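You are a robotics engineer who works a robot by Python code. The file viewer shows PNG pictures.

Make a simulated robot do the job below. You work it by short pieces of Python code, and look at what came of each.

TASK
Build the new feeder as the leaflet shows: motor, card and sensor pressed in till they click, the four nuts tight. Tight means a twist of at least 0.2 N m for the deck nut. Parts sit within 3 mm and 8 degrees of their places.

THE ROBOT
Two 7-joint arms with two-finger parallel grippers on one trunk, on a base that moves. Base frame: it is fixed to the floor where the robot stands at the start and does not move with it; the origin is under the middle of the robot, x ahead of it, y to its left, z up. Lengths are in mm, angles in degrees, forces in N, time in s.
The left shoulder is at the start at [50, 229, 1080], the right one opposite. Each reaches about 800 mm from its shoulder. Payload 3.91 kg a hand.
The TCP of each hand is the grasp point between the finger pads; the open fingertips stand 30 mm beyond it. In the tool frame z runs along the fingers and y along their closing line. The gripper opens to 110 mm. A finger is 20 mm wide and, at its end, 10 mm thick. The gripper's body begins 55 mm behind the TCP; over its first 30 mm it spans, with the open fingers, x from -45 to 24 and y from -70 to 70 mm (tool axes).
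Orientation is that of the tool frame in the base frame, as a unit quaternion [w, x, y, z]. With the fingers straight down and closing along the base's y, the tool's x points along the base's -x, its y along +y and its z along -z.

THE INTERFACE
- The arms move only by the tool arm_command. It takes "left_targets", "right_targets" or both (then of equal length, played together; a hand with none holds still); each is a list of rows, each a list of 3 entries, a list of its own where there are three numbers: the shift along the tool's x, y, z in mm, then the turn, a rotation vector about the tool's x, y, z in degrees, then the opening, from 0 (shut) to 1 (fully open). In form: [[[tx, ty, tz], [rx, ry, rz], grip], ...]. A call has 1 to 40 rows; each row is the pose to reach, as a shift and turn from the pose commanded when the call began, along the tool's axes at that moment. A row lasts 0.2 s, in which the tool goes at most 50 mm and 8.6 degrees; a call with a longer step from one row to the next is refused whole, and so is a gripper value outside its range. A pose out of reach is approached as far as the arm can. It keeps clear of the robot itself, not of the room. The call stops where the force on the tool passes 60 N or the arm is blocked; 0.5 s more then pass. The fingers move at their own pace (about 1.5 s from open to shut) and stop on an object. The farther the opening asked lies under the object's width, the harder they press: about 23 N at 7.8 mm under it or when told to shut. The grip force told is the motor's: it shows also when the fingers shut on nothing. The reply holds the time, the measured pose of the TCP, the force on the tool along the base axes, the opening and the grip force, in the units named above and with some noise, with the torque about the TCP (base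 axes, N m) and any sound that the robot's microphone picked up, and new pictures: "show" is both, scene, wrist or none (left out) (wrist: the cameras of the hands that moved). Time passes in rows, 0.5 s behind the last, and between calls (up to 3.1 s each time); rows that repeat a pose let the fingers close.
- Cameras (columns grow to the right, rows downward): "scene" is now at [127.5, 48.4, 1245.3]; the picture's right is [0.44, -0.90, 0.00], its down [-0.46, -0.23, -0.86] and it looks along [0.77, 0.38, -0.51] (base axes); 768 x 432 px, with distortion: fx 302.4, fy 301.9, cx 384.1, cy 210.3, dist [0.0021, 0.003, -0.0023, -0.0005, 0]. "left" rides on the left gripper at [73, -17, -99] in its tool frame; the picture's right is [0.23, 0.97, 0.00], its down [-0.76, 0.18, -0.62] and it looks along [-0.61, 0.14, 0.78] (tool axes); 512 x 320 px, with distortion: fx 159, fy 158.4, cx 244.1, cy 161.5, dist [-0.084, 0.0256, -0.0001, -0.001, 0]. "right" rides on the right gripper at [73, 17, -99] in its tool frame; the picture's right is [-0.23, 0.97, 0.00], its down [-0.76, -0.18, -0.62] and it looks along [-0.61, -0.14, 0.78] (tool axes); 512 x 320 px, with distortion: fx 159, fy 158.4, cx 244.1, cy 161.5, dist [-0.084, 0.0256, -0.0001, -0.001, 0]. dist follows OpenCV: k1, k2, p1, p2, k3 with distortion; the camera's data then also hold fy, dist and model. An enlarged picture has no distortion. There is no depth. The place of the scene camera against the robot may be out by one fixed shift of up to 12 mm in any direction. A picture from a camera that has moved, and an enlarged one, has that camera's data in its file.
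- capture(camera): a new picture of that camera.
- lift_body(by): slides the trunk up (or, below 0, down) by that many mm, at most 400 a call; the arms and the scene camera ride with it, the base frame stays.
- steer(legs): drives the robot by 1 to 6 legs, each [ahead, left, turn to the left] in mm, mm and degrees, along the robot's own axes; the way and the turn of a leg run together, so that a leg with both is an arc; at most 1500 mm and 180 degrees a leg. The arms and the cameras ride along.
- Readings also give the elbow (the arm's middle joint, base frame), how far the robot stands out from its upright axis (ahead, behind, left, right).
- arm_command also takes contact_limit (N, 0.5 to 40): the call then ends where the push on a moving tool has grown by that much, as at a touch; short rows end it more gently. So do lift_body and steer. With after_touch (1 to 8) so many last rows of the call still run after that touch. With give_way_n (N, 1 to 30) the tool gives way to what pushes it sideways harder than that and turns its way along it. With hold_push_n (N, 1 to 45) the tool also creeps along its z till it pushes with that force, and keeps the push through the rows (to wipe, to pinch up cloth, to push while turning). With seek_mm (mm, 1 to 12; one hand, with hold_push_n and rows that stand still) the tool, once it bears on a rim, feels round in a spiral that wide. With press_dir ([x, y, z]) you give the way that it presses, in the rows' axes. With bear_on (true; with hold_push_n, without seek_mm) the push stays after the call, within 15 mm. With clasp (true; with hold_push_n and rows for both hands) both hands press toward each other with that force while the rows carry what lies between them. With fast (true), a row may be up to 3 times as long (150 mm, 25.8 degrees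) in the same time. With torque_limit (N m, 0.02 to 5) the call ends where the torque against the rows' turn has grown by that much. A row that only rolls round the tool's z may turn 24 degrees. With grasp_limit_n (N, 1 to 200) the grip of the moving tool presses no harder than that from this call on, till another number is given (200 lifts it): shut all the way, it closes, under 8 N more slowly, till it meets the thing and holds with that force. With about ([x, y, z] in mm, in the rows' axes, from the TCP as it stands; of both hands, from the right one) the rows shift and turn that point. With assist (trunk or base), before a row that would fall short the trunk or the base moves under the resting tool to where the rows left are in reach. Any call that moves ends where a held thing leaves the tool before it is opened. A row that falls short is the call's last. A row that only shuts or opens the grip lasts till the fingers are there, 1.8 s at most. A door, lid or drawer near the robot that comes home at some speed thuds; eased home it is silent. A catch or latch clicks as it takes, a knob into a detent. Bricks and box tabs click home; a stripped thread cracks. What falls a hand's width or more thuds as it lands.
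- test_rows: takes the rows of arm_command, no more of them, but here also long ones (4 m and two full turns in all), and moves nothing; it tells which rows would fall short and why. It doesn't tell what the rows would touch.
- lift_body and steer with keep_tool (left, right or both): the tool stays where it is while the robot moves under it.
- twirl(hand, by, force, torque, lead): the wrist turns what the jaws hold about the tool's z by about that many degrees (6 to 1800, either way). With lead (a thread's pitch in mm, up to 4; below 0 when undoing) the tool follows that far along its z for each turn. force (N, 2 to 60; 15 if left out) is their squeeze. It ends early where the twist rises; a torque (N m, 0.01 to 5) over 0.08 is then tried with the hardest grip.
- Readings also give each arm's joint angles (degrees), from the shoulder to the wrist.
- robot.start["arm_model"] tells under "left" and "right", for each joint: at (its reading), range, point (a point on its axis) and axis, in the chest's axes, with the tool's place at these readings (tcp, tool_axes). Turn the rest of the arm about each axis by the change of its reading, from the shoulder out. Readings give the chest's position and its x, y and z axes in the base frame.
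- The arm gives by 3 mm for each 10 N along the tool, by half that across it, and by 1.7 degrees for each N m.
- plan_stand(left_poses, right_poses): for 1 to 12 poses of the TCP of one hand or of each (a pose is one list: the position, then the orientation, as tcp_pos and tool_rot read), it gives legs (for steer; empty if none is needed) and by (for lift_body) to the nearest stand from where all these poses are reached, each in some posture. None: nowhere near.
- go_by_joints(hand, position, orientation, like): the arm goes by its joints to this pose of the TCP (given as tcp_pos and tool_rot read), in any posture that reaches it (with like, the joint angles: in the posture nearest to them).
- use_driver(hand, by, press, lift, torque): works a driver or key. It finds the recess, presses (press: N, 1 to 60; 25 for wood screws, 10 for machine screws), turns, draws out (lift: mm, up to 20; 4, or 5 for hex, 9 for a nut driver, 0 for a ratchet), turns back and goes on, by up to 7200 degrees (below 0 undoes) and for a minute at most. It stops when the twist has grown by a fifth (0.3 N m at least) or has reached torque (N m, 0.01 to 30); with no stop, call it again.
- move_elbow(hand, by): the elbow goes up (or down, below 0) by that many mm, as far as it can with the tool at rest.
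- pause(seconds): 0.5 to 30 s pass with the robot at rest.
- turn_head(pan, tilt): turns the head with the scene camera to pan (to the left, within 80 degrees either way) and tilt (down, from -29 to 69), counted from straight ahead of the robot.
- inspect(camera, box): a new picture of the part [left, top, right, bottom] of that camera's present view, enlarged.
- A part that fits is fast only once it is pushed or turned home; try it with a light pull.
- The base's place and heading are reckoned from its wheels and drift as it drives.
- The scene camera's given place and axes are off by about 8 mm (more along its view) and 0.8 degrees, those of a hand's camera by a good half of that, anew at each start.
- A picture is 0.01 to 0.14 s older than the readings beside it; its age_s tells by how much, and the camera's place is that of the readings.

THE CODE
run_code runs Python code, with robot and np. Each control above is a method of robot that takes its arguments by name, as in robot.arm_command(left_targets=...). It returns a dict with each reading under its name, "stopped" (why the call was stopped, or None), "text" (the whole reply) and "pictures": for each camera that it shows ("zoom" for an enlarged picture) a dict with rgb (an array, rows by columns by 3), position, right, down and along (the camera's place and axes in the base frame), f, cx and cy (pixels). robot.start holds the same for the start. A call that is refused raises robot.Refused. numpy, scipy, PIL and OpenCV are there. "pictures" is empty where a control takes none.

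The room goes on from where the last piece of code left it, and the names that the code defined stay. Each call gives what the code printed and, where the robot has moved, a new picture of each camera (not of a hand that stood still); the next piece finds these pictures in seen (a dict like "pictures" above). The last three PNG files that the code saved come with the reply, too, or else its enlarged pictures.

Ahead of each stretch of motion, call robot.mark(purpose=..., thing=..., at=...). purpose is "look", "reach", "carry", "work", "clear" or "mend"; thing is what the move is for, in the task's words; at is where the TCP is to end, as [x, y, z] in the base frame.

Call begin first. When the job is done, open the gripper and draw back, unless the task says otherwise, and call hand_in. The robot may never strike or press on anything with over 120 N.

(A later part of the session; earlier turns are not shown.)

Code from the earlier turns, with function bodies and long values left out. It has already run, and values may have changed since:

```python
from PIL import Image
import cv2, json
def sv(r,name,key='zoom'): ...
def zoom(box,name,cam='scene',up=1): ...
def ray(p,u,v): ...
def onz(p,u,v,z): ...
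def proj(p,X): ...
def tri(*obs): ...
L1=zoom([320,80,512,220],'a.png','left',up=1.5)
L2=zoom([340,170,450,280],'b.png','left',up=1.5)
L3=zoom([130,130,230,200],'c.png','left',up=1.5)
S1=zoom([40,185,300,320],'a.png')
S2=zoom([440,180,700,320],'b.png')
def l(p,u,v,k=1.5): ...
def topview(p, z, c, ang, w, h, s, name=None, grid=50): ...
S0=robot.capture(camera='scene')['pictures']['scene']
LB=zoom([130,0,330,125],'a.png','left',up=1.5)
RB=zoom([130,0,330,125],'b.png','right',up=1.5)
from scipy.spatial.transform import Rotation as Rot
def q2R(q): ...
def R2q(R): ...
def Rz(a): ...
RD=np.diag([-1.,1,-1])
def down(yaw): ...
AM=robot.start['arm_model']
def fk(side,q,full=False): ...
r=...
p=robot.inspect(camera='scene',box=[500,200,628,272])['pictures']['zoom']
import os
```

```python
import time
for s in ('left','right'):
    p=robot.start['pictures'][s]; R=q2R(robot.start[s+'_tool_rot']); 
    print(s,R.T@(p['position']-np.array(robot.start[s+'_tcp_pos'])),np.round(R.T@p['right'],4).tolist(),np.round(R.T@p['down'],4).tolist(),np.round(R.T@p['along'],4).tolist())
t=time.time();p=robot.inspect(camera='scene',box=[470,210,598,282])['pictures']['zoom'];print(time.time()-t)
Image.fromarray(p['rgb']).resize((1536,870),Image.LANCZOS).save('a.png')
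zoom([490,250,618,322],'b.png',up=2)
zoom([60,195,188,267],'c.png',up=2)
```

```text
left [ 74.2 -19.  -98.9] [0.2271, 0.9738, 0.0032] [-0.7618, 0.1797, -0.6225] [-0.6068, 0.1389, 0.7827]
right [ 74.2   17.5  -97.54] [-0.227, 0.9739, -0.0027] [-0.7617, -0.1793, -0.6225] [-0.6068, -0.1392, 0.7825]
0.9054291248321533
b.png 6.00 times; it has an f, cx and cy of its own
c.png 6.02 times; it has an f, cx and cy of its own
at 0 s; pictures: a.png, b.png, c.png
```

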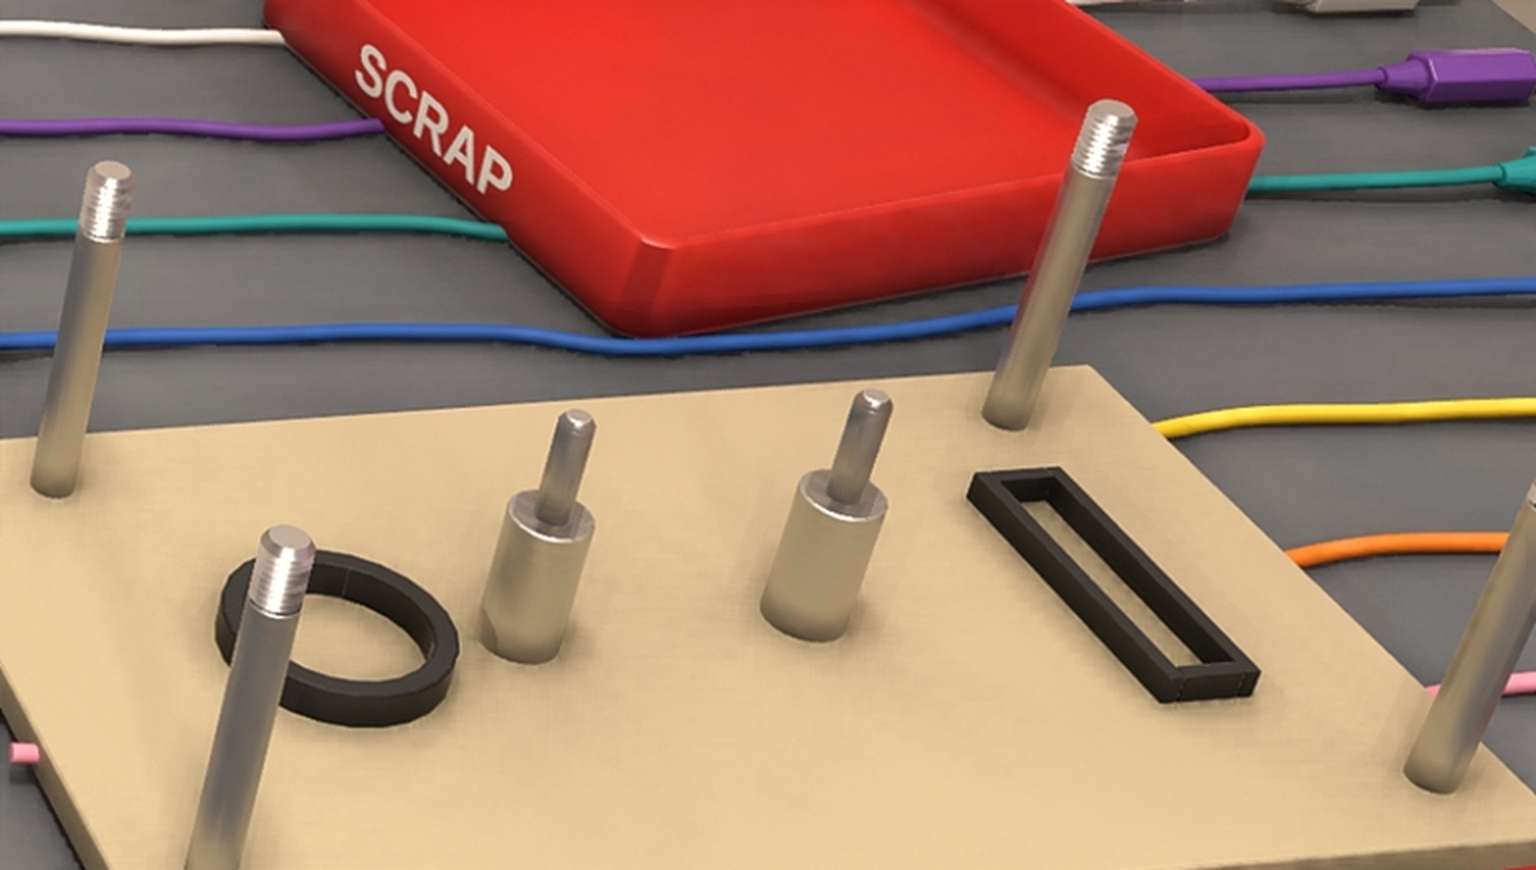

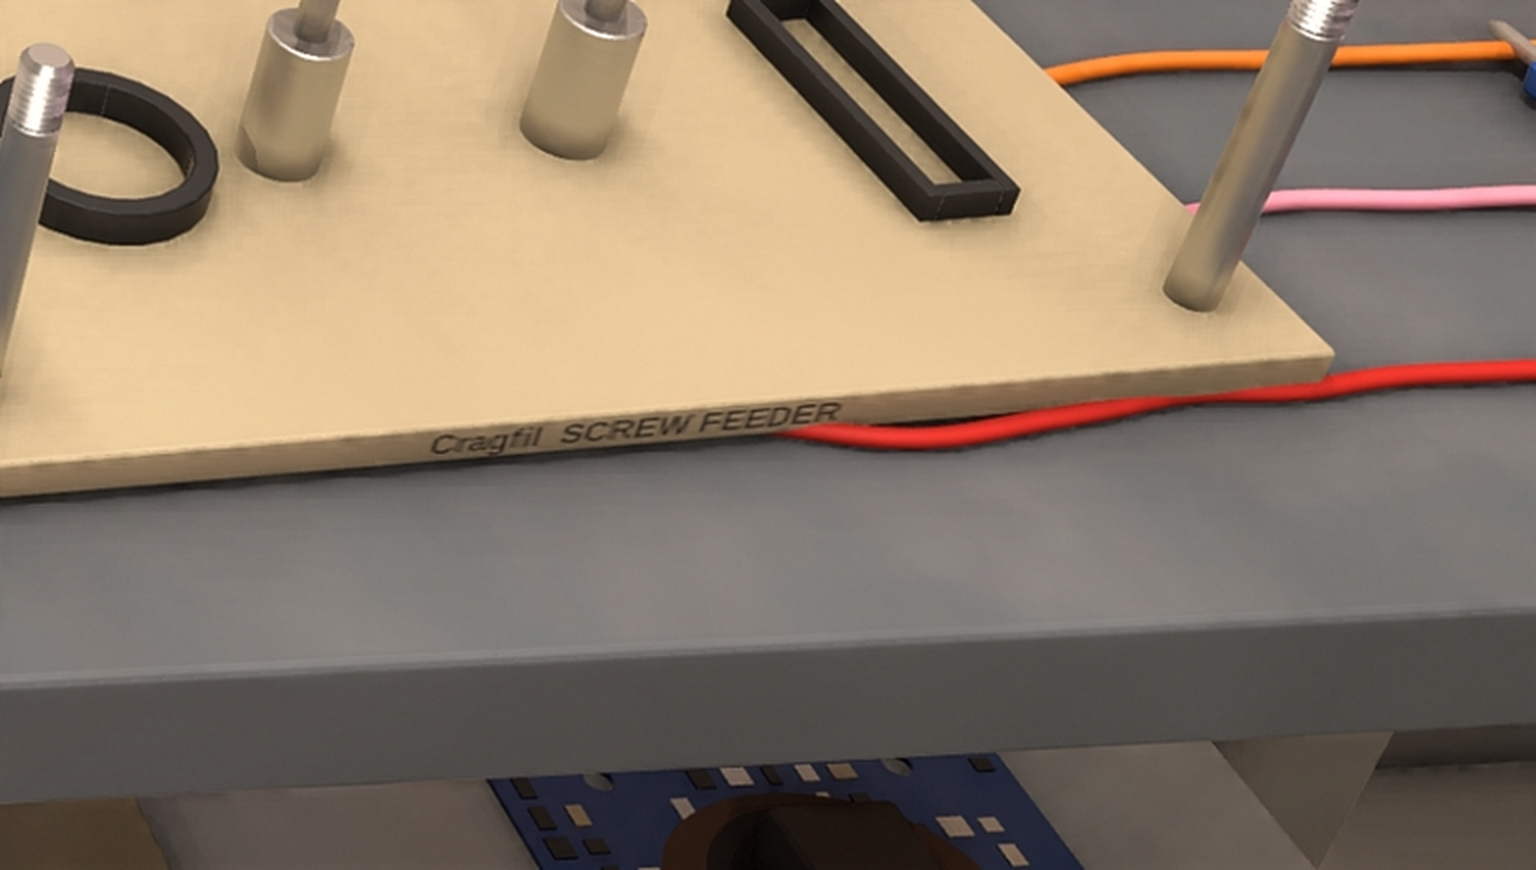

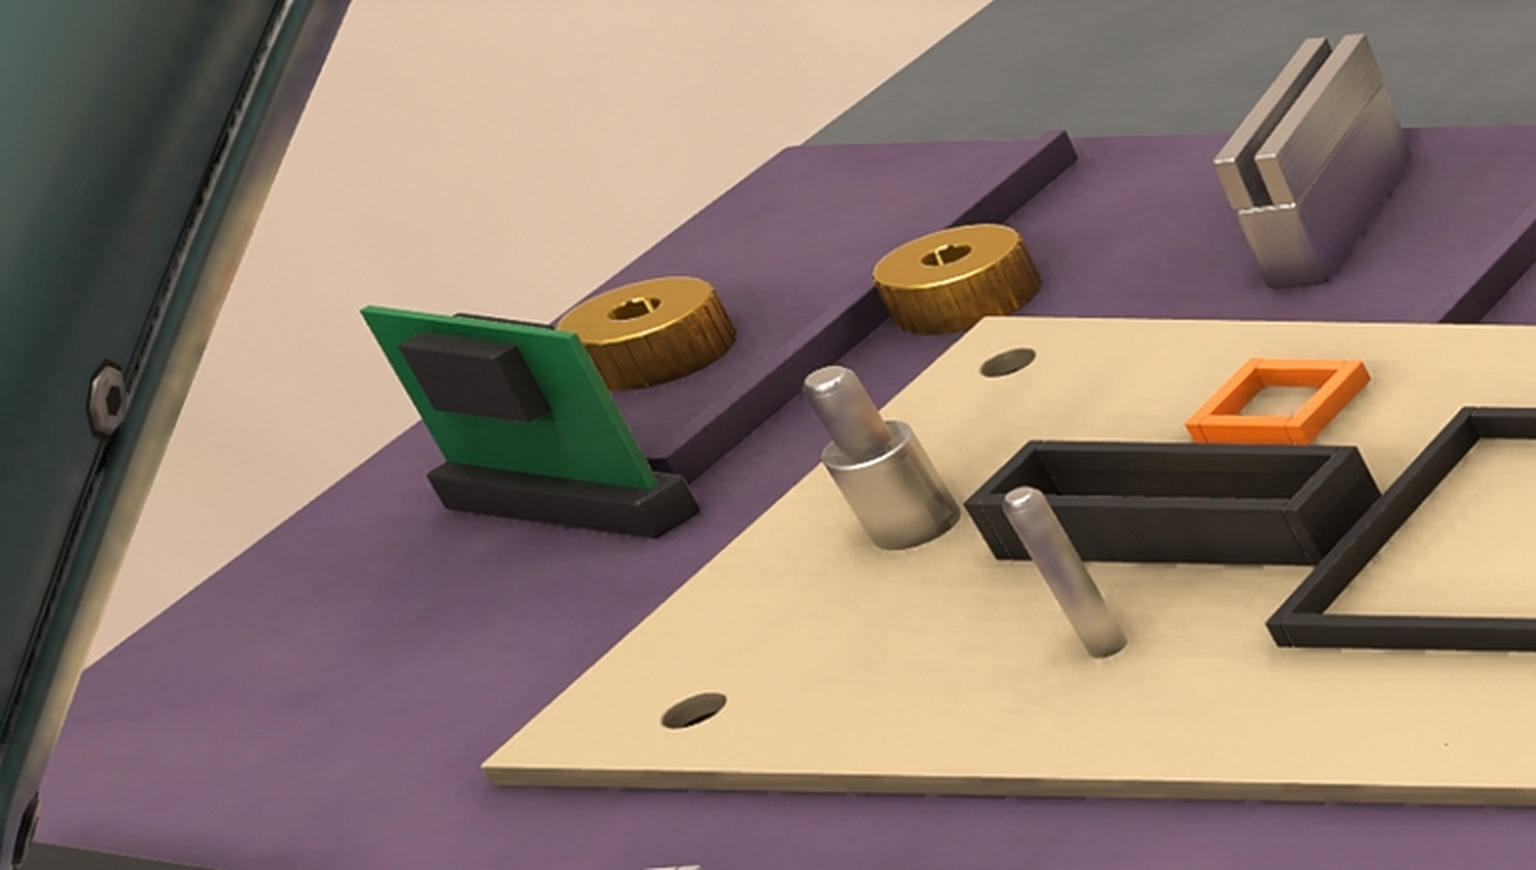

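```python
lib=r'''
import pickle
ST={}; LOG=[]
def upd(r,show=True):
    for k,v in r.items():
        if k not in('pictures','text'): ST[k]=v
    LOG.append({k:v for k,v in r.items() if k!='pictures'})
    if show:
        t=r['text']
        keep=[x for x in t.split('\n') if not any(w in x for w in('joint angles','chest','stands out','tool_rot','trunk travel','head pan'))]
        print(' | '.join(keep))
    return r
def pose(s): return np.array(ST[s+'_tcp_pos'],float),q2R(ST[s+'_tool_rot'])
def yaw_of(R): 
    M=R@RD.T; return np.degrees(np.arctan2(M[1,0],M[0,0]))
def rob(p):
    x,y,h=ST['robot x, y, heading']; return Rz(h)@np.array(p,float)+[x,y,0]
def head(): return ST['robot x, y, heading'][2]
def _curve(P0,R0,g0,wps,blend):
    Ps=[P0]+[np.array(w[0],float) for w in wps]; Rs=[R0];gs=[g0]
    for w in wps:
        Rs.append(Rs[-1] if w[1] is None else w[1]); gs.append(gs[-1] if w[2] is None else w[2])
    S=[]
    for i in range(len(wps)):
        rv=Rot.from_matrix(Rs[i].T@Rs[i+1]).as_rotvec()
        L=max(np.linalg.norm(Ps[i+1]-Ps[i]),np.degrees(np.linalg.norm(rv))*5.6,1e-3)
        n=max(int(L),2)
        for t in np.arange(n)/n:
            S.append([*(Ps[i]+(Ps[i+1]-Ps[i])*t),i+t,L/n])
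    S.append([*Ps[-1],len(wps),0]); S=np.array(S)
    s=np.r_[0,np.cumsum(S[:-1,4])]
    if len(wps)>1 and blend>0:
        k=int(min(blend,(len(S)-1)//2)); A=S[:,:4]
        if k>1:
            B=np.r_[2*A[0]-A[k:0:-1],A,2*A[-1]-A[-2:-k-2:-1]]; w=np.hanning(2*k+1);w/=w.sum()
            S[:,:4]=np.stack([np.convolve(B[:,j],w,'valid') for j in range(4)],1)
    def at(f):
        v=[np.interp(f*s[-1],s,S[:,j]) for j in range(4)]
        i=int(np.clip(np.floor(v[3]),0,len(wps)-1));t=np.clip(v[3]-i,0,1)
        R=Rs[i]@Rot.from_rotvec(Rot.from_matrix(Rs[i].T@Rs[i+1]).as_rotvec()*t).as_matrix()
        return np.array(v[:3]),R,gs[i]+(gs[i+1]-gs[i])*t
    return s[-1],at
GR={'left':1.0,'right':1.0}
def _law(n):
    v=np.minimum(1,np.minimum(np.arange(n)+.7,np.arange(n)[::-1]+.5)/2.2); return np.cumsum(v)/v.sum()
def plan(left=None,right=None,step=44,blend=30,tail=0,base=None):
    C={}
    for s,w in(('left',left),('right',right)):
        if w is not None:
            P0,R0=(base or {}).get(s) or pose(s); C[s]=(P0,R0)+_curve(P0,R0,GR[s],w,blend)
    L=max(c[2] for c in C.values()); n=1
    while np.max(np.diff(np.r_[0,_law(n)]))*L>step: n+=1
    out={}
    for s,(P0,R0,_,at) in C.items():
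        rows=[]
        for f in _law(n):
            P,R,g=at(f); rows.append([(R0.T@(P-P0)).tolist(),np.degrees(Rot.from_matrix(R0.T@R).as_rotvec()).tolist(),float(np.clip(g,0,1))])
        out[s+'_targets']=rows+[rows[-1]]*tail
    return out
def cmd(show_=True,**kw):
    r=robot.arm_command(**kw)
    for s in('left','right'):
        if s+'_targets' in kw: GR[s]=kw[s+'_targets'][-1][2]
    return upd(r,show_)
def go(left=None,right=None,step=44,blend=30,tail=0,test=False,**kw):
    o=plan(left,right,step,blend,tail,{s:best(s) for s in('left','right')})
    if test: 
        r=robot.test_rows(**o); print(len(list(o.values())[0]),'rows:',r['text']); return r
    return cmd(**o,**kw)
def best(s): return pose(s)
def mark(p,t,at): robot.mark(purpose=p,thing=t,at=[round(float(a),1) for a in at])
'''
open('lib1.py','w').write(lib); exec(lib)
upd(robot.start,False)
TH=28.9
def T2B(u,v,z=0): return Rz(TH)@np.array([u,v,z],float)
def B2T(P): return Rz(-TH)@np.array(P,float)
for n,(u,v,z) in dict(card=(197,168,830),motor=(573,264,830),blue=(434,305,835),nutFR=(616,330,830),spacerR=(668,212,830),spacerBR=(731,82,830),spacerB=(490,113,830),white=(621,97,836),pinion=(556,97,832),sensor=(519,80,830),rail=(385,100,830),nutBL=(215,130,835),nutB2=(293,117,835),nutB3=(684,106,835),hopper=(140,345,830),red=(290,328,830),yellow=(592,214,830)).items():
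    print(n,B2T(onz(S1,u,v,z)))
print('spacerFL',B2T(onz(*l(L1,690,25),830)),'lid',B2T(onz(*l(L1,640,110),832)))
for n,uv in dict(FL=(127,334),BL=(60,209),BR=(361,189),FR=(479,303)).items(): print(n,B2T(onz(S2,*uv,836)))
```

```text
card [744.01 599.29 830.  ]
motor [616.45 261.84 830.  ]
blue [575.53 332.13 835.  ]
nutFR [553.31 212.2  830.  ]
spacerR [670.7  213.49 830.  ]
spacerBR [860.46 210.37 830.  ]
spacerB [816.31 406.19 830.  ]
white [828.03 297.4  836.  ]
pinion [837.49 357.94 832.  ]
sensor [873.23 405.55 830.  ]
rail [842.72 508.78 830.  ]
nutBL [791.7  616.48 835.  ]
nutB2 [809.39 564.88 835.  ]
nutB3 [811.9  238.81 835.  ]
hopper [554.28 498.3  830.  ]
red [564.53 415.93 830.  ]
yellow [670.92 268.36 830.  ]
spacerFL [537.37 596.99 830.  ] lid [605.04 602.64 832.  ]
FL [ 529.35 -219.31  836.  ]
BL [ 655.43 -210.85  836.  ]
BR [ 669.19 -446.9   836.  ]
FR [ 545.52 -455.15  836.  ]
at 0 s; pictures: none, as the robot has not moved
```

```python
START={'scene':[S0,S1,S2],'left':[L1,L2,L3]}
mark('reach','motor and card',[300,310,1020])
o=plan(left=[([300,310,1020],down(10),1)],right=[([300,-260,1020],down(0),0.6)])
print(robot.test_rows(**o)['text'])
r=cmd(**o)
tgt=T2B(205,370); th=np.radians(TH); d=Rz(-TH/2)@tgt/(np.sin(th/2)/(th/2)); print(tgt,d)
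mark('reach','motor and card',tgt+Rz(TH)@[300,310,1020])
r=upd(robot.steer(legs=[[d[0],d[1],TH]]))
```

```text
every row is in reach
time: 2.1 | left_tcp_pos: [300.0, 308.7, 1021.9] | left_contact_force: [0.2, 0.3, 0.5] | left_wrist_torque: [0.02, -0.03, -0.01] | left_grip_width: 109.9 | left_grasp_force: 0.1 | left_elbow: [122.2, 529.5, 1114.3] | right_tcp_pos: [299.7, -260.0, 1020.2] | right_contact_force: [-0.1, -0.1, -0.4] | right_wrist_torque: [-0.02, 0.02, -0.01] | right_grip_width: 65.6 | right_grasp_force: 0.1 | right_elbow: [164.8, -514.3, 1125.8] | left joints allow a turn about the tool's z of: [50.0, -290.0] | right joints allow a turn about the tool's z of: [290.0, -60.0] | robot x, y, heading: [0.1, 0.8, -0.0]
[  0.66 422.99   0.  ] [107.32 413.82   0.  ]
time: 6.2 | left_tcp_pos: [117.3, 838.2, 1023.4] | left_contact_force: [-0.4, -0.2, 0.2] | left_wrist_torque: [0.0, -0.03, 0.0] | left_grip_width: 109.9 | left_grasp_force: 0.1 | left_elbow: [-145.9, 944.3, 1116.2] | right_tcp_pos: [390.6, 341.1, 1019.9] | right_contact_force: [-0.7, 0.4, 0.3] | right_wrist_torque: [0.02, -0.04, -0.01] | right_grip_width: 65.6 | right_grasp_force: 0.0 | right_elbow: [394.2, 49.4, 1125.3] | robot x, y, heading: [4.1, 422.3, 28.7]
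at 6 s; pictures: scene, right, left
```

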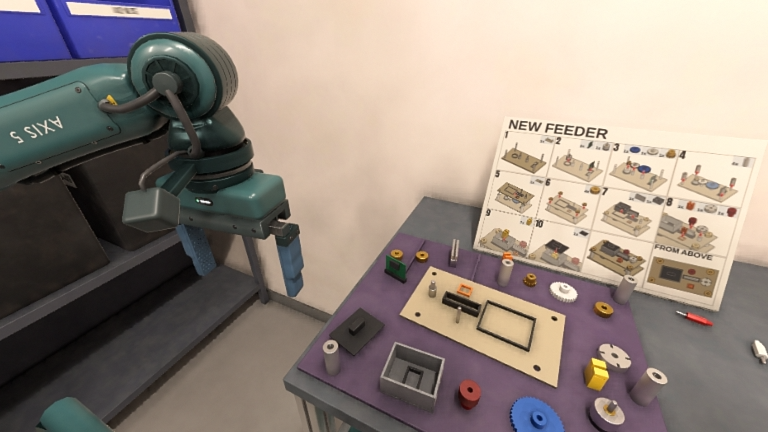

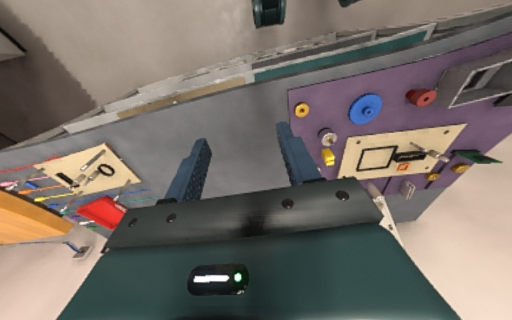

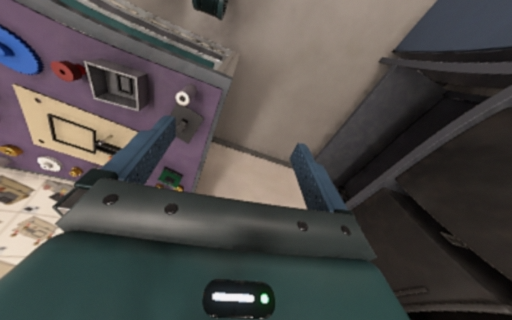

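```python
A0=seen['scene']
print('foot',B2T(onz(A0,266,301,0)))
for z in (100,150,200): print(z,B2T(onz(A0,258,287,z)),B2T(onz(A0,60,415,z)))
print('elbow',B2T(ST['left_elbow']),ST['stands out'],B2T(rob([0,0,0])))
for s in ('left','right'):
    p=seen[s]; P,R=pose(s)
    print(s,R.T@(p['position']-P),np.round(R.T@p['right'],4).tolist(),np.round(R.T@p['along'],4).tolist())
zoom([610,135,762,205],'a.png',up=2)
zoom([590,180,745,255],'b.png',up=2)
zoom([580,232,725,312],'c.png',up=2)
```

```text
foot [1081.1  1487.74    0.  ]
100 [1073.94 1509.29  100.  ] [ 327.74 1654.68  100.  ]
150 [1041.69 1461.64  150.  ] [ 328.04 1600.69  150.  ]
200 [1009.43 1413.99  200.  ] [ 328.34 1546.69  200.  ]
elbow [ 328.63  897.21 1116.2 ] [348.0, 295.0, 592.0, 576.0] [207.68 367.73   0.  ]
left [ 75.1  -18.11 -98.47] [0.2251, 0.9744, -0.0011] [-0.6053, 0.1409, 0.7834]
right [ 74.56  17.47 -96.71] [-0.2294, 0.9733, 0.0001] [-0.6086, -0.1435, 0.7805]
a.png 5.14 times; it has an f, cx and cy of its own
b.png 5.02 times; it has an f, cx and cy of its own
c.png 5.36 times; it has an f, cx and cy of its own
at 6 s; pictures: a.png, b.png, c.png
```

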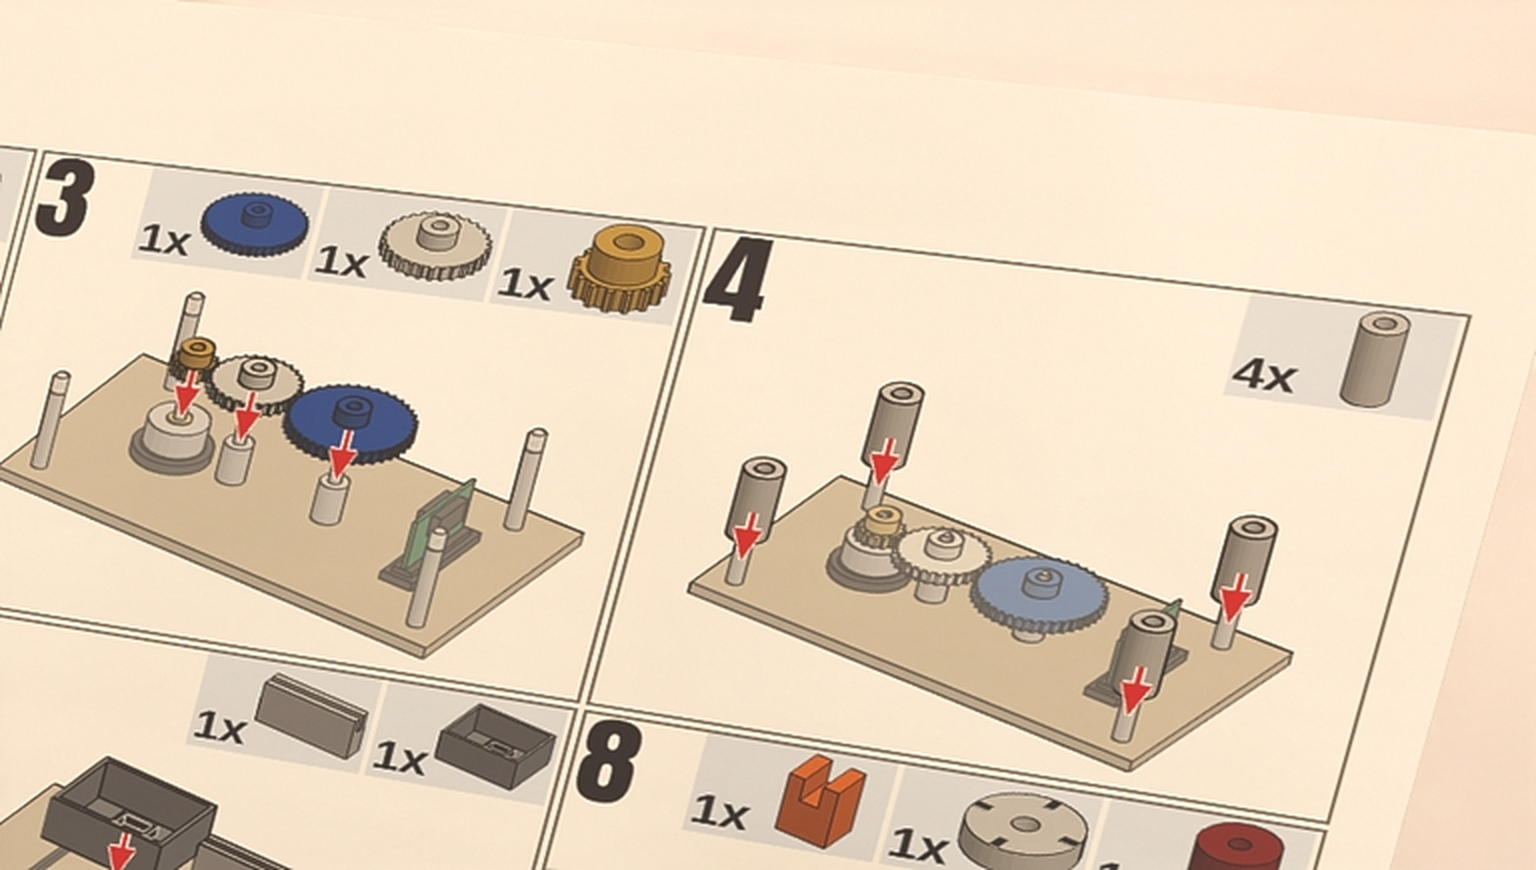

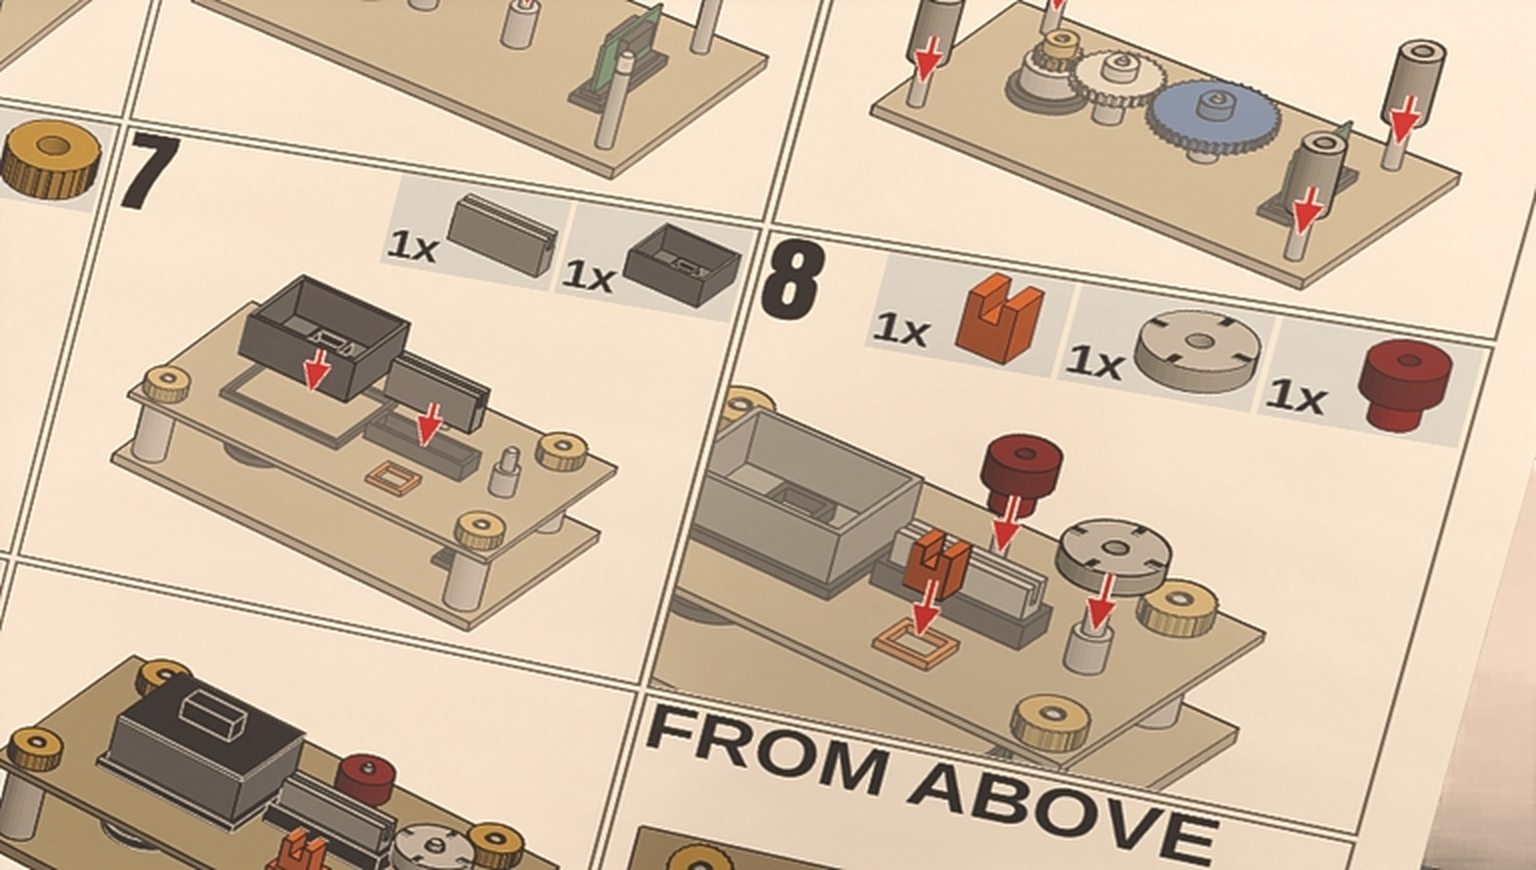

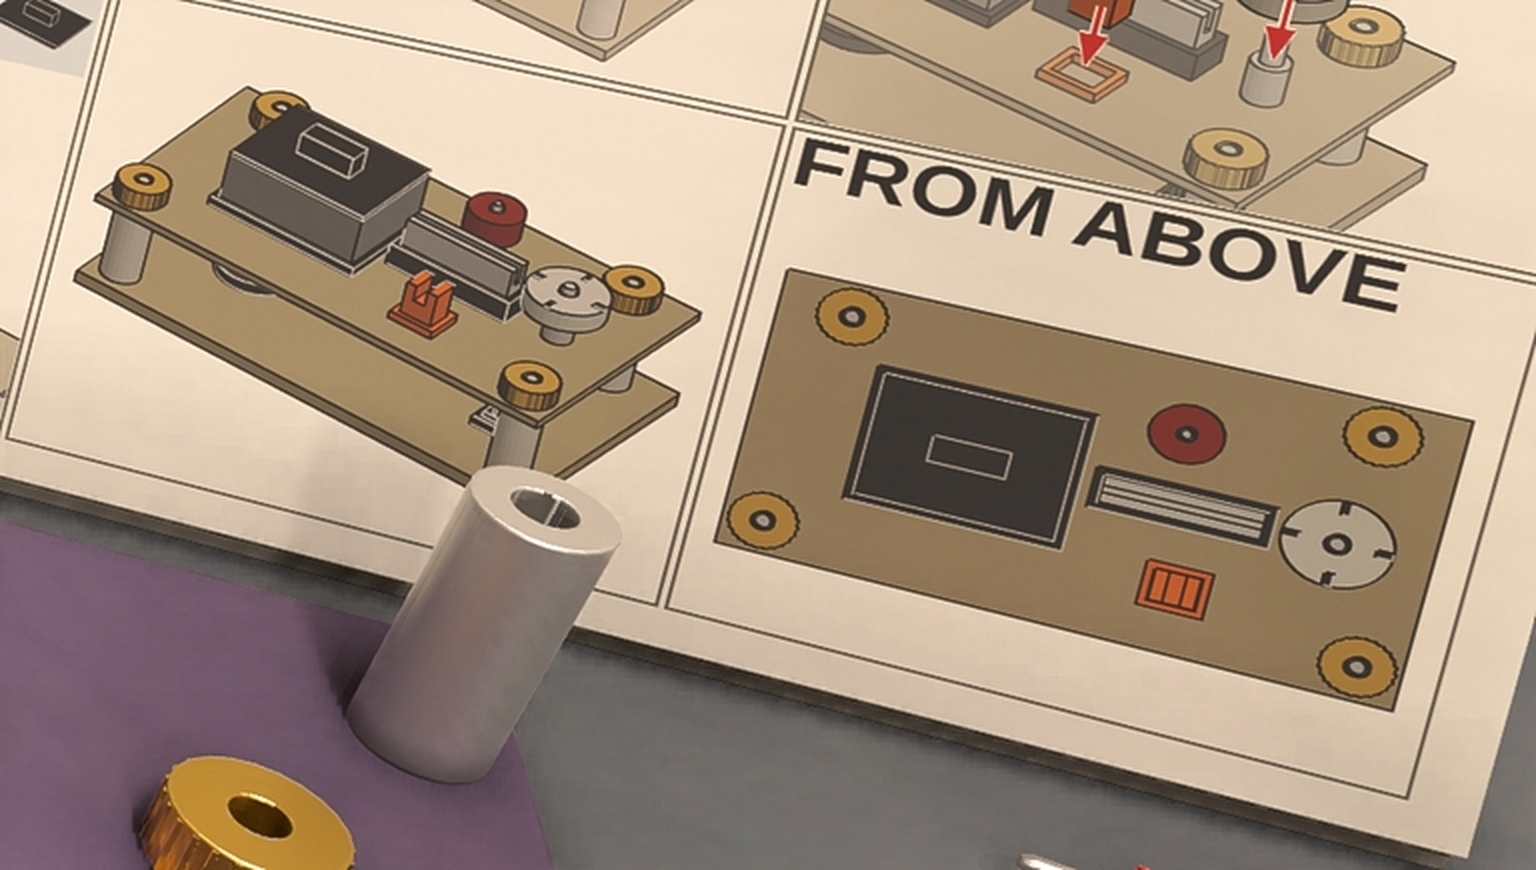

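```python
lib=r'''
V=[]   # views
CAL={'scene':np.zeros(9),'left':np.zeros(6),'right':np.zeros(6)}
STAND=[0]
def newview(cam,pic=None):
    p=pic or robot.capture(camera=cam)['pictures'][cam]
    v=dict(id=len(V),cam=cam,full=p,tiles=[],stand=STAND[0],st=dict(ST),d=np.zeros(6)); V.append(v); return v
def campose(v,cal=None,d=None):
    p=v['full']; c=CAL[v['cam']] if cal is None else cal; d=v['d'] if d is None else d
    R=np.array([p['right'],p['down'],p['along']]).T
    U,_,W=np.linalg.svd(R);R=U@W
    o=np.array(p['position'])+R@(c[:3]+d[:3])
    if len(c)>6: o=o+Rz(v['st']['robot x, y, heading'][2])@c[6:9]
    return o,R@Rot.from_rotvec(np.radians(c[3:6]+d[3:])).as_matrix()
def n2px(p,xy):
    x,y=xy[...,0],xy[...,1]
    if p.get('dist') is not None and np.any(p['dist']):
        k1,k2,p1,p2,k3=p['dist']; r2=x*x+y*y; s=1+k1*r2+k2*r2**2+k3*r2**3
        x,y=x*s+2*p1*x*y+p2*(r2+2*x*x), y*s+p1*(r2+2*y*y)+2*p2*x*y
    return np.stack([p['cx']+p['f']*x,p['cy']+p.get('fy',p['f'])*y],-1)
def w2n(v,X,cp=None):
    o,R=cp or campose(v); c=(np.asarray(X,float)-o)@R; return c[...,:2]/c[...,2:]
def is_now(v):
    return v['st']['time']==ST['time']
def fetch(v,box):
    H,W=v['full']['rgb'].shape[:2]; x0,y0,x1,y1=box
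    x0,y0,x1,y1=max(0,int(x0)),max(0,int(y0)),min(W,int(np.ceil(x1))),min(H,int(np.ceil(y1)))
    if x1-x0<4 or y1-y0<4: return
    assert is_now(v)
    v['tiles'].append(robot.inspect(camera=v['cam'],box=[x0,y0,x1,y1])['pictures']['zoom'])
def cover(v,box,z=6):
    H,W=v['full']['rgb'].shape[:2]; w,h=W/z,H/z
    x0,y0,x1,y1=max(box[0],0),max(box[1],0),min(box[2],W),min(box[3],H)
    if x1<=x0 or y1<=y0: return
    nx=max(1,int(np.ceil((x1-x0-w)/(w*.86)))+1);ny=max(1,int(np.ceil((y1-y0-h)/(h*.86)))+1)
    for cx in (np.linspace(x0+w/2,x1-w/2,nx) if nx>1 else [np.clip((x0+x1)/2,w/2,W-w/2)]):
        for cy in (np.linspace(y0+h/2,y1-h/2,ny) if ny>1 else [np.clip((y0+y1)/2,h/2,H-h/2)]):
            fetch(v,[cx-w/2,cy-h/2,cx+w/2,cy+h/2])
def cover3(v,X,r,z=6):
    X=np.atleast_2d(X); P=np.concatenate([X+np.array(d)*r for d in [(1,0,0),(-1,0,0),(0,1,0),(0,-1,0),(0,0,1),(0,0,-1),(.7,.7,0),(-.7,.7,0),(.7,-.7,0),(-.7,-.7,0)]])
    uv=n2px(v['full'],w2n(v,P)); cover(v,[*uv.min(0),*uv.max(0)],z)
OFF={'full':0.0,'zoom':0.0}
def samp(v,xy):
    sh=xy.shape[:-1]; q=xy.reshape(-1,2); n=len(q); m=int(np.ceil(n/1000))*1000
    q=np.r_[q,np.zeros((m-n,2))].reshape(-1,1000,2)
    def rm(p,uv): return cv2.remap(p['rgb'].astype(np.float32),uv[...,0].astype(np.float32),uv[...,1].astype(np.float32),cv2.INTER_CUBIC)
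    out=rm(v['full'],n2px(v['full'],q)+OFF['full']); sc=np.zeros(q.shape[:2])
    for t in v['tiles']:
        uv=n2px(t,q)+OFF['zoom'];H,W=t['rgb'].shape[:2]
        mg=np.minimum(np.minimum(uv[...,0],W-1-uv[...,0]),np.minimum(uv[...,1],H-1-uv[...,1]))
        s=np.where(mg>2,np.round(t['f']/200)+mg/1000,0); k=s>sc
        if k.any(): out[k]=rm(t,uv)[k]; sc[k]=s[k]
    return out.reshape(-1,3)[:n].reshape(*sh,3)
class Virt:
    # an upright crop of view v, centred on X, size mm wide
    def __init__(s,v,X,size,px=600,asp=1.0,up=None):
        s.v=v; o,R=campose(v); a=np.asarray(X,float)-o; D=np.linalg.norm(a); a/=D
        if up is None: up=np.array([0,0,1.])+0.05*(Rz(head())@[1,0,0])
        r=np.cross(a,up); r/=np.linalg.norm(r); s.M=R.T@np.array([r,np.cross(a,r),a]).T
        s.f=px*D/size; s.W=px; s.H=int(px*asp)
        U,W=np.meshgrid(np.arange(s.W),np.arange(s.H))
        s.im=np.ascontiguousarray(np.clip(samp(v,s.n(U,W)),0,255).astype(np.uint8))
    def n(s,u,w):
        d=np.stack([(np.asarray(u,float)-s.W/2)/s.f,(np.asarray(w,float)-s.H/2)/s.f,np.ones(np.shape(u))],-1)@s.M.T
        return d[...,:2]/d[...,2:]
    def npx(s,xy):
        d=np.concatenate([xy,np.ones(xy.shape[:-1]+(1,))],-1)@s.M
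        return d[...,:2]/d[...,2:]*s.f+[s.W/2,s.H/2]
    def px(s,X): return s.npx(w2n(s.v,X))
    def ray(s,u,w):
        o,R=campose(s.v); d=R@np.r_[s.n(u,w),1]; return o,d/np.linalg.norm(d)
    def onz(s,u,w,z):
        o,d=s.ray(u,w); return o+d*(z-o[2])/d[2]
    def line(s,X,col=(0,255,0)):
        cv2.polylines(s.im,[np.round(s.px(np.array(X))*16).astype(np.int32)],False,col,1,cv2.LINE_AA,4); return s
    def dots(s,xy,col=(255,0,0)):
        for q in s.npx(np.atleast_2d(xy)): cv2.circle(s.im,tuple(int(a) for a in np.round(q*16)),20,col,-1,cv2.LINE_AA,4)
        return s
    def gamma(s,g):
        s.im=np.ascontiguousarray((255*(s.im/255.)**g).astype(np.uint8)); return s
def show(vs,name='a.png',cols=None):
    ims=[x.im if hasattr(x,'im') else x for x in vs]; cols=cols or len(ims)
    H=max(i.shape[0] for i in ims);W=max(i.shape[1] for i in ims); rows=-(-len(ims)//cols)
    out=np.zeros((rows*H,cols*W,3),np.uint8)
    for k,i in enumerate(ims): out[k//cols*H:k//cols*H+i.shape[0],k%cols*W:k%cols*W+i.shape[1]]=i
    Image.fromarray(out).save(name)
def tri2(*rays):
    A=np.zeros((3,3));b=np.zeros(3);Q=[]
    for o,d in rays:
        M=np.eye(3)-np.outer(d,d);A+=M;b+=M@o;Q.append((o,M))
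    X=np.linalg.solve(A,b); return X,[round(float(np.linalg.norm(M@(X-o))),2) for o,M in Q]
'''
open('lib2.py','w').write(lib); exec(lib)
STAND[0]=1
v0=newview('scene'); cover(v0,[310,235,675,432])
v1=newview('left'); cover(v1,[0,20,210,200],4)
v2=newview('right'); cover(v2,[280,60,512,205],4); 
print(len(v0['tiles']),len(v1['tiles']),len(v2['tiles']))
C=T2B(690,440,830)
show([Virt(v0,C,560,1400,0.62)],'a.png')
show([Virt(v,C,480,760,0.8) for v in (v1,v2)],'b.png')
```

```text
16 6 4
at 6 s; pictures: a.png, b.png
```

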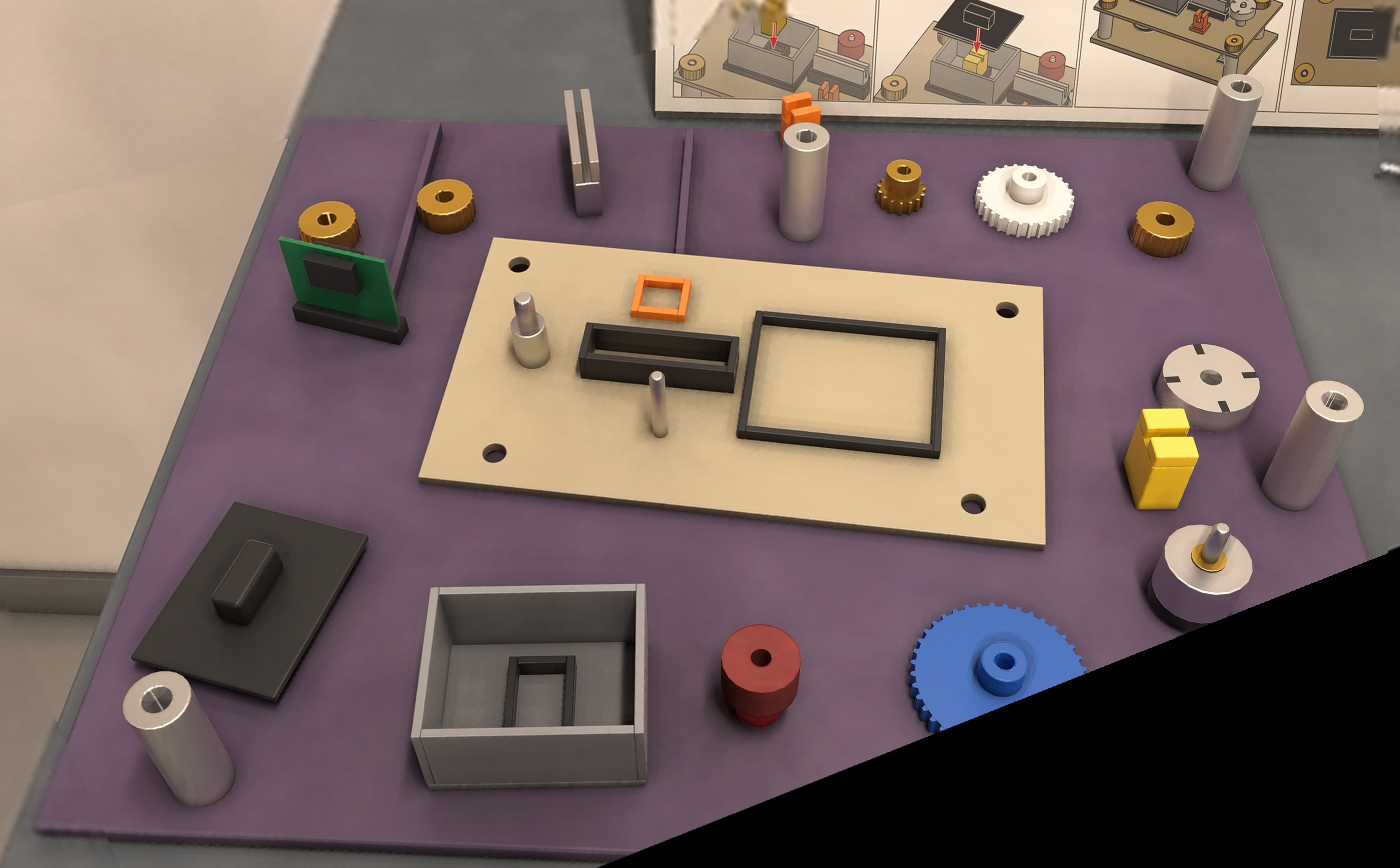

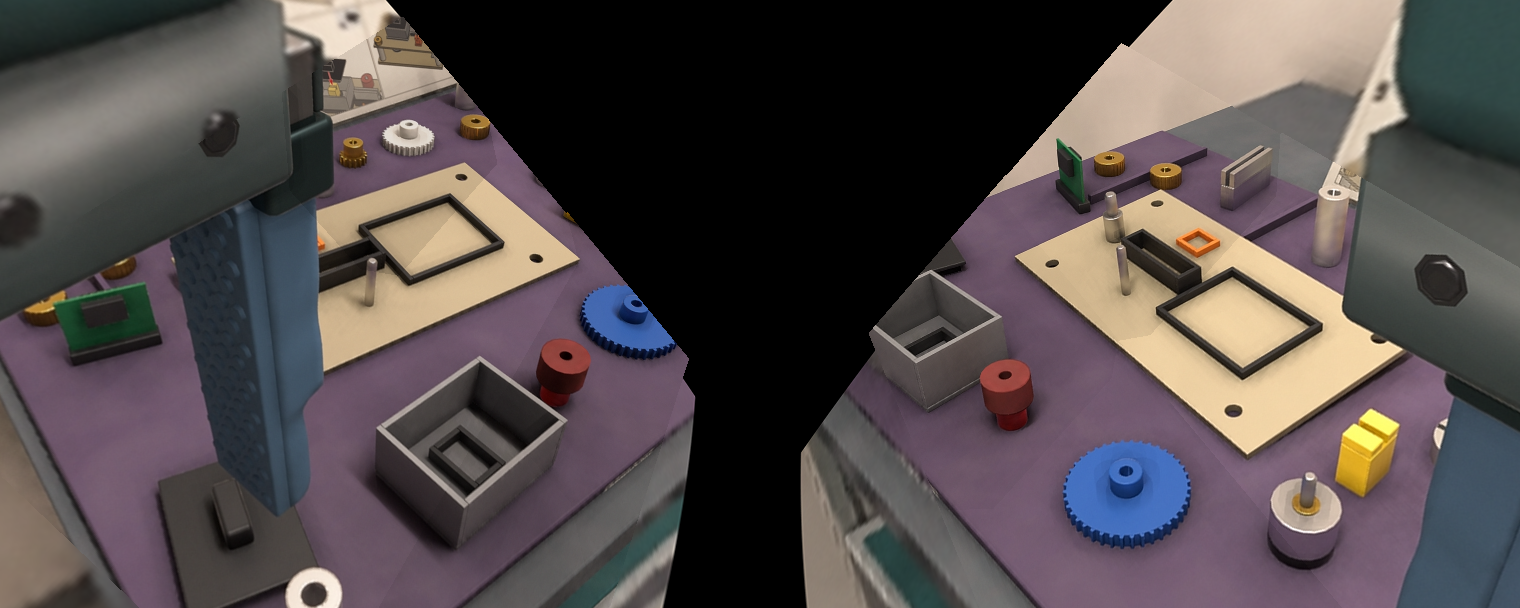

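```python
mark('look','the kit on the mat',ST['left_tcp_pos'])
r=upd(robot.turn_head(pan=0,tilt=52))
for s,v in (('left',v1),('right',v2)):
    p=robot.capture(camera=s)['pictures'][s]; print(s,p['position'],v['full']['position'],p['along']*100,v['full']['along']*100,p['right']*100,v['full']['right']*100)
v3=newview('scene'); cover(v3,[130,95,560,350]); print(len(v3['tiles']),{k:v for k,v in v3['full'].items() if k!='rgb'})
show([Virt(v3,C,580,1400,0.7)],'a.png')
```

```text
time: 7.5 | left_tcp_pos: [117.6, 838.0, 1023.4] | left_contact_force: [0.3, -0.2, -0.6] | left_wrist_torque: [-0.01, -0.04, 0.0] | left_grip_width: 109.9 | left_grasp_force: 0.0 | left_elbow: [-145.9, 944.3, 1116.2] | right_tcp_pos: [390.9, 340.9, 1019.8] | right_contact_force: [0.5, -0.4, -0.1] | right_wrist_torque: [0.01, 0.0, -0.04] | right_grip_width: 65.6 | right_grasp_force: 0.1 | right_elbow: [394.2, 49.4, 1125.3] | robot x, y, heading: [4.1, 422.1, 28.7]
left [  70.7  776.8 1122. ] [  70.3  777.1 1122. ] [ 38.19  48.88 -78.44] [ 38.21  48.85 -78.44] [-78.57  61.86   0.29] [-78.59  61.84   0.22]
right [ 317.3  319.6 1116.5] [ 317.   319.9 1116.6] [ 60.1   17.24 -78.04] [ 60.12  17.22 -78.04] [-27.03  96.28   0.45] [-27.06  96.27   0.39]
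16 {'position': array([ 106.9,  479.8, 1208.8]), 'right': array([ 0.48, -0.88,  0.  ]), 'down': array([-0.69, -0.38, -0.62]), 'along': array([ 0.54,  0.3 , -0.79]), 'f': 302.4, 'cx': 384.1, 'cy': 210.3, 'fy': 301.9, 'dist': array([ 0.,  0., -0., -0.,  0.]), 'model': 'radial', 'age_s': 0.045}
at 8 s; pictures: scene, a.png
```

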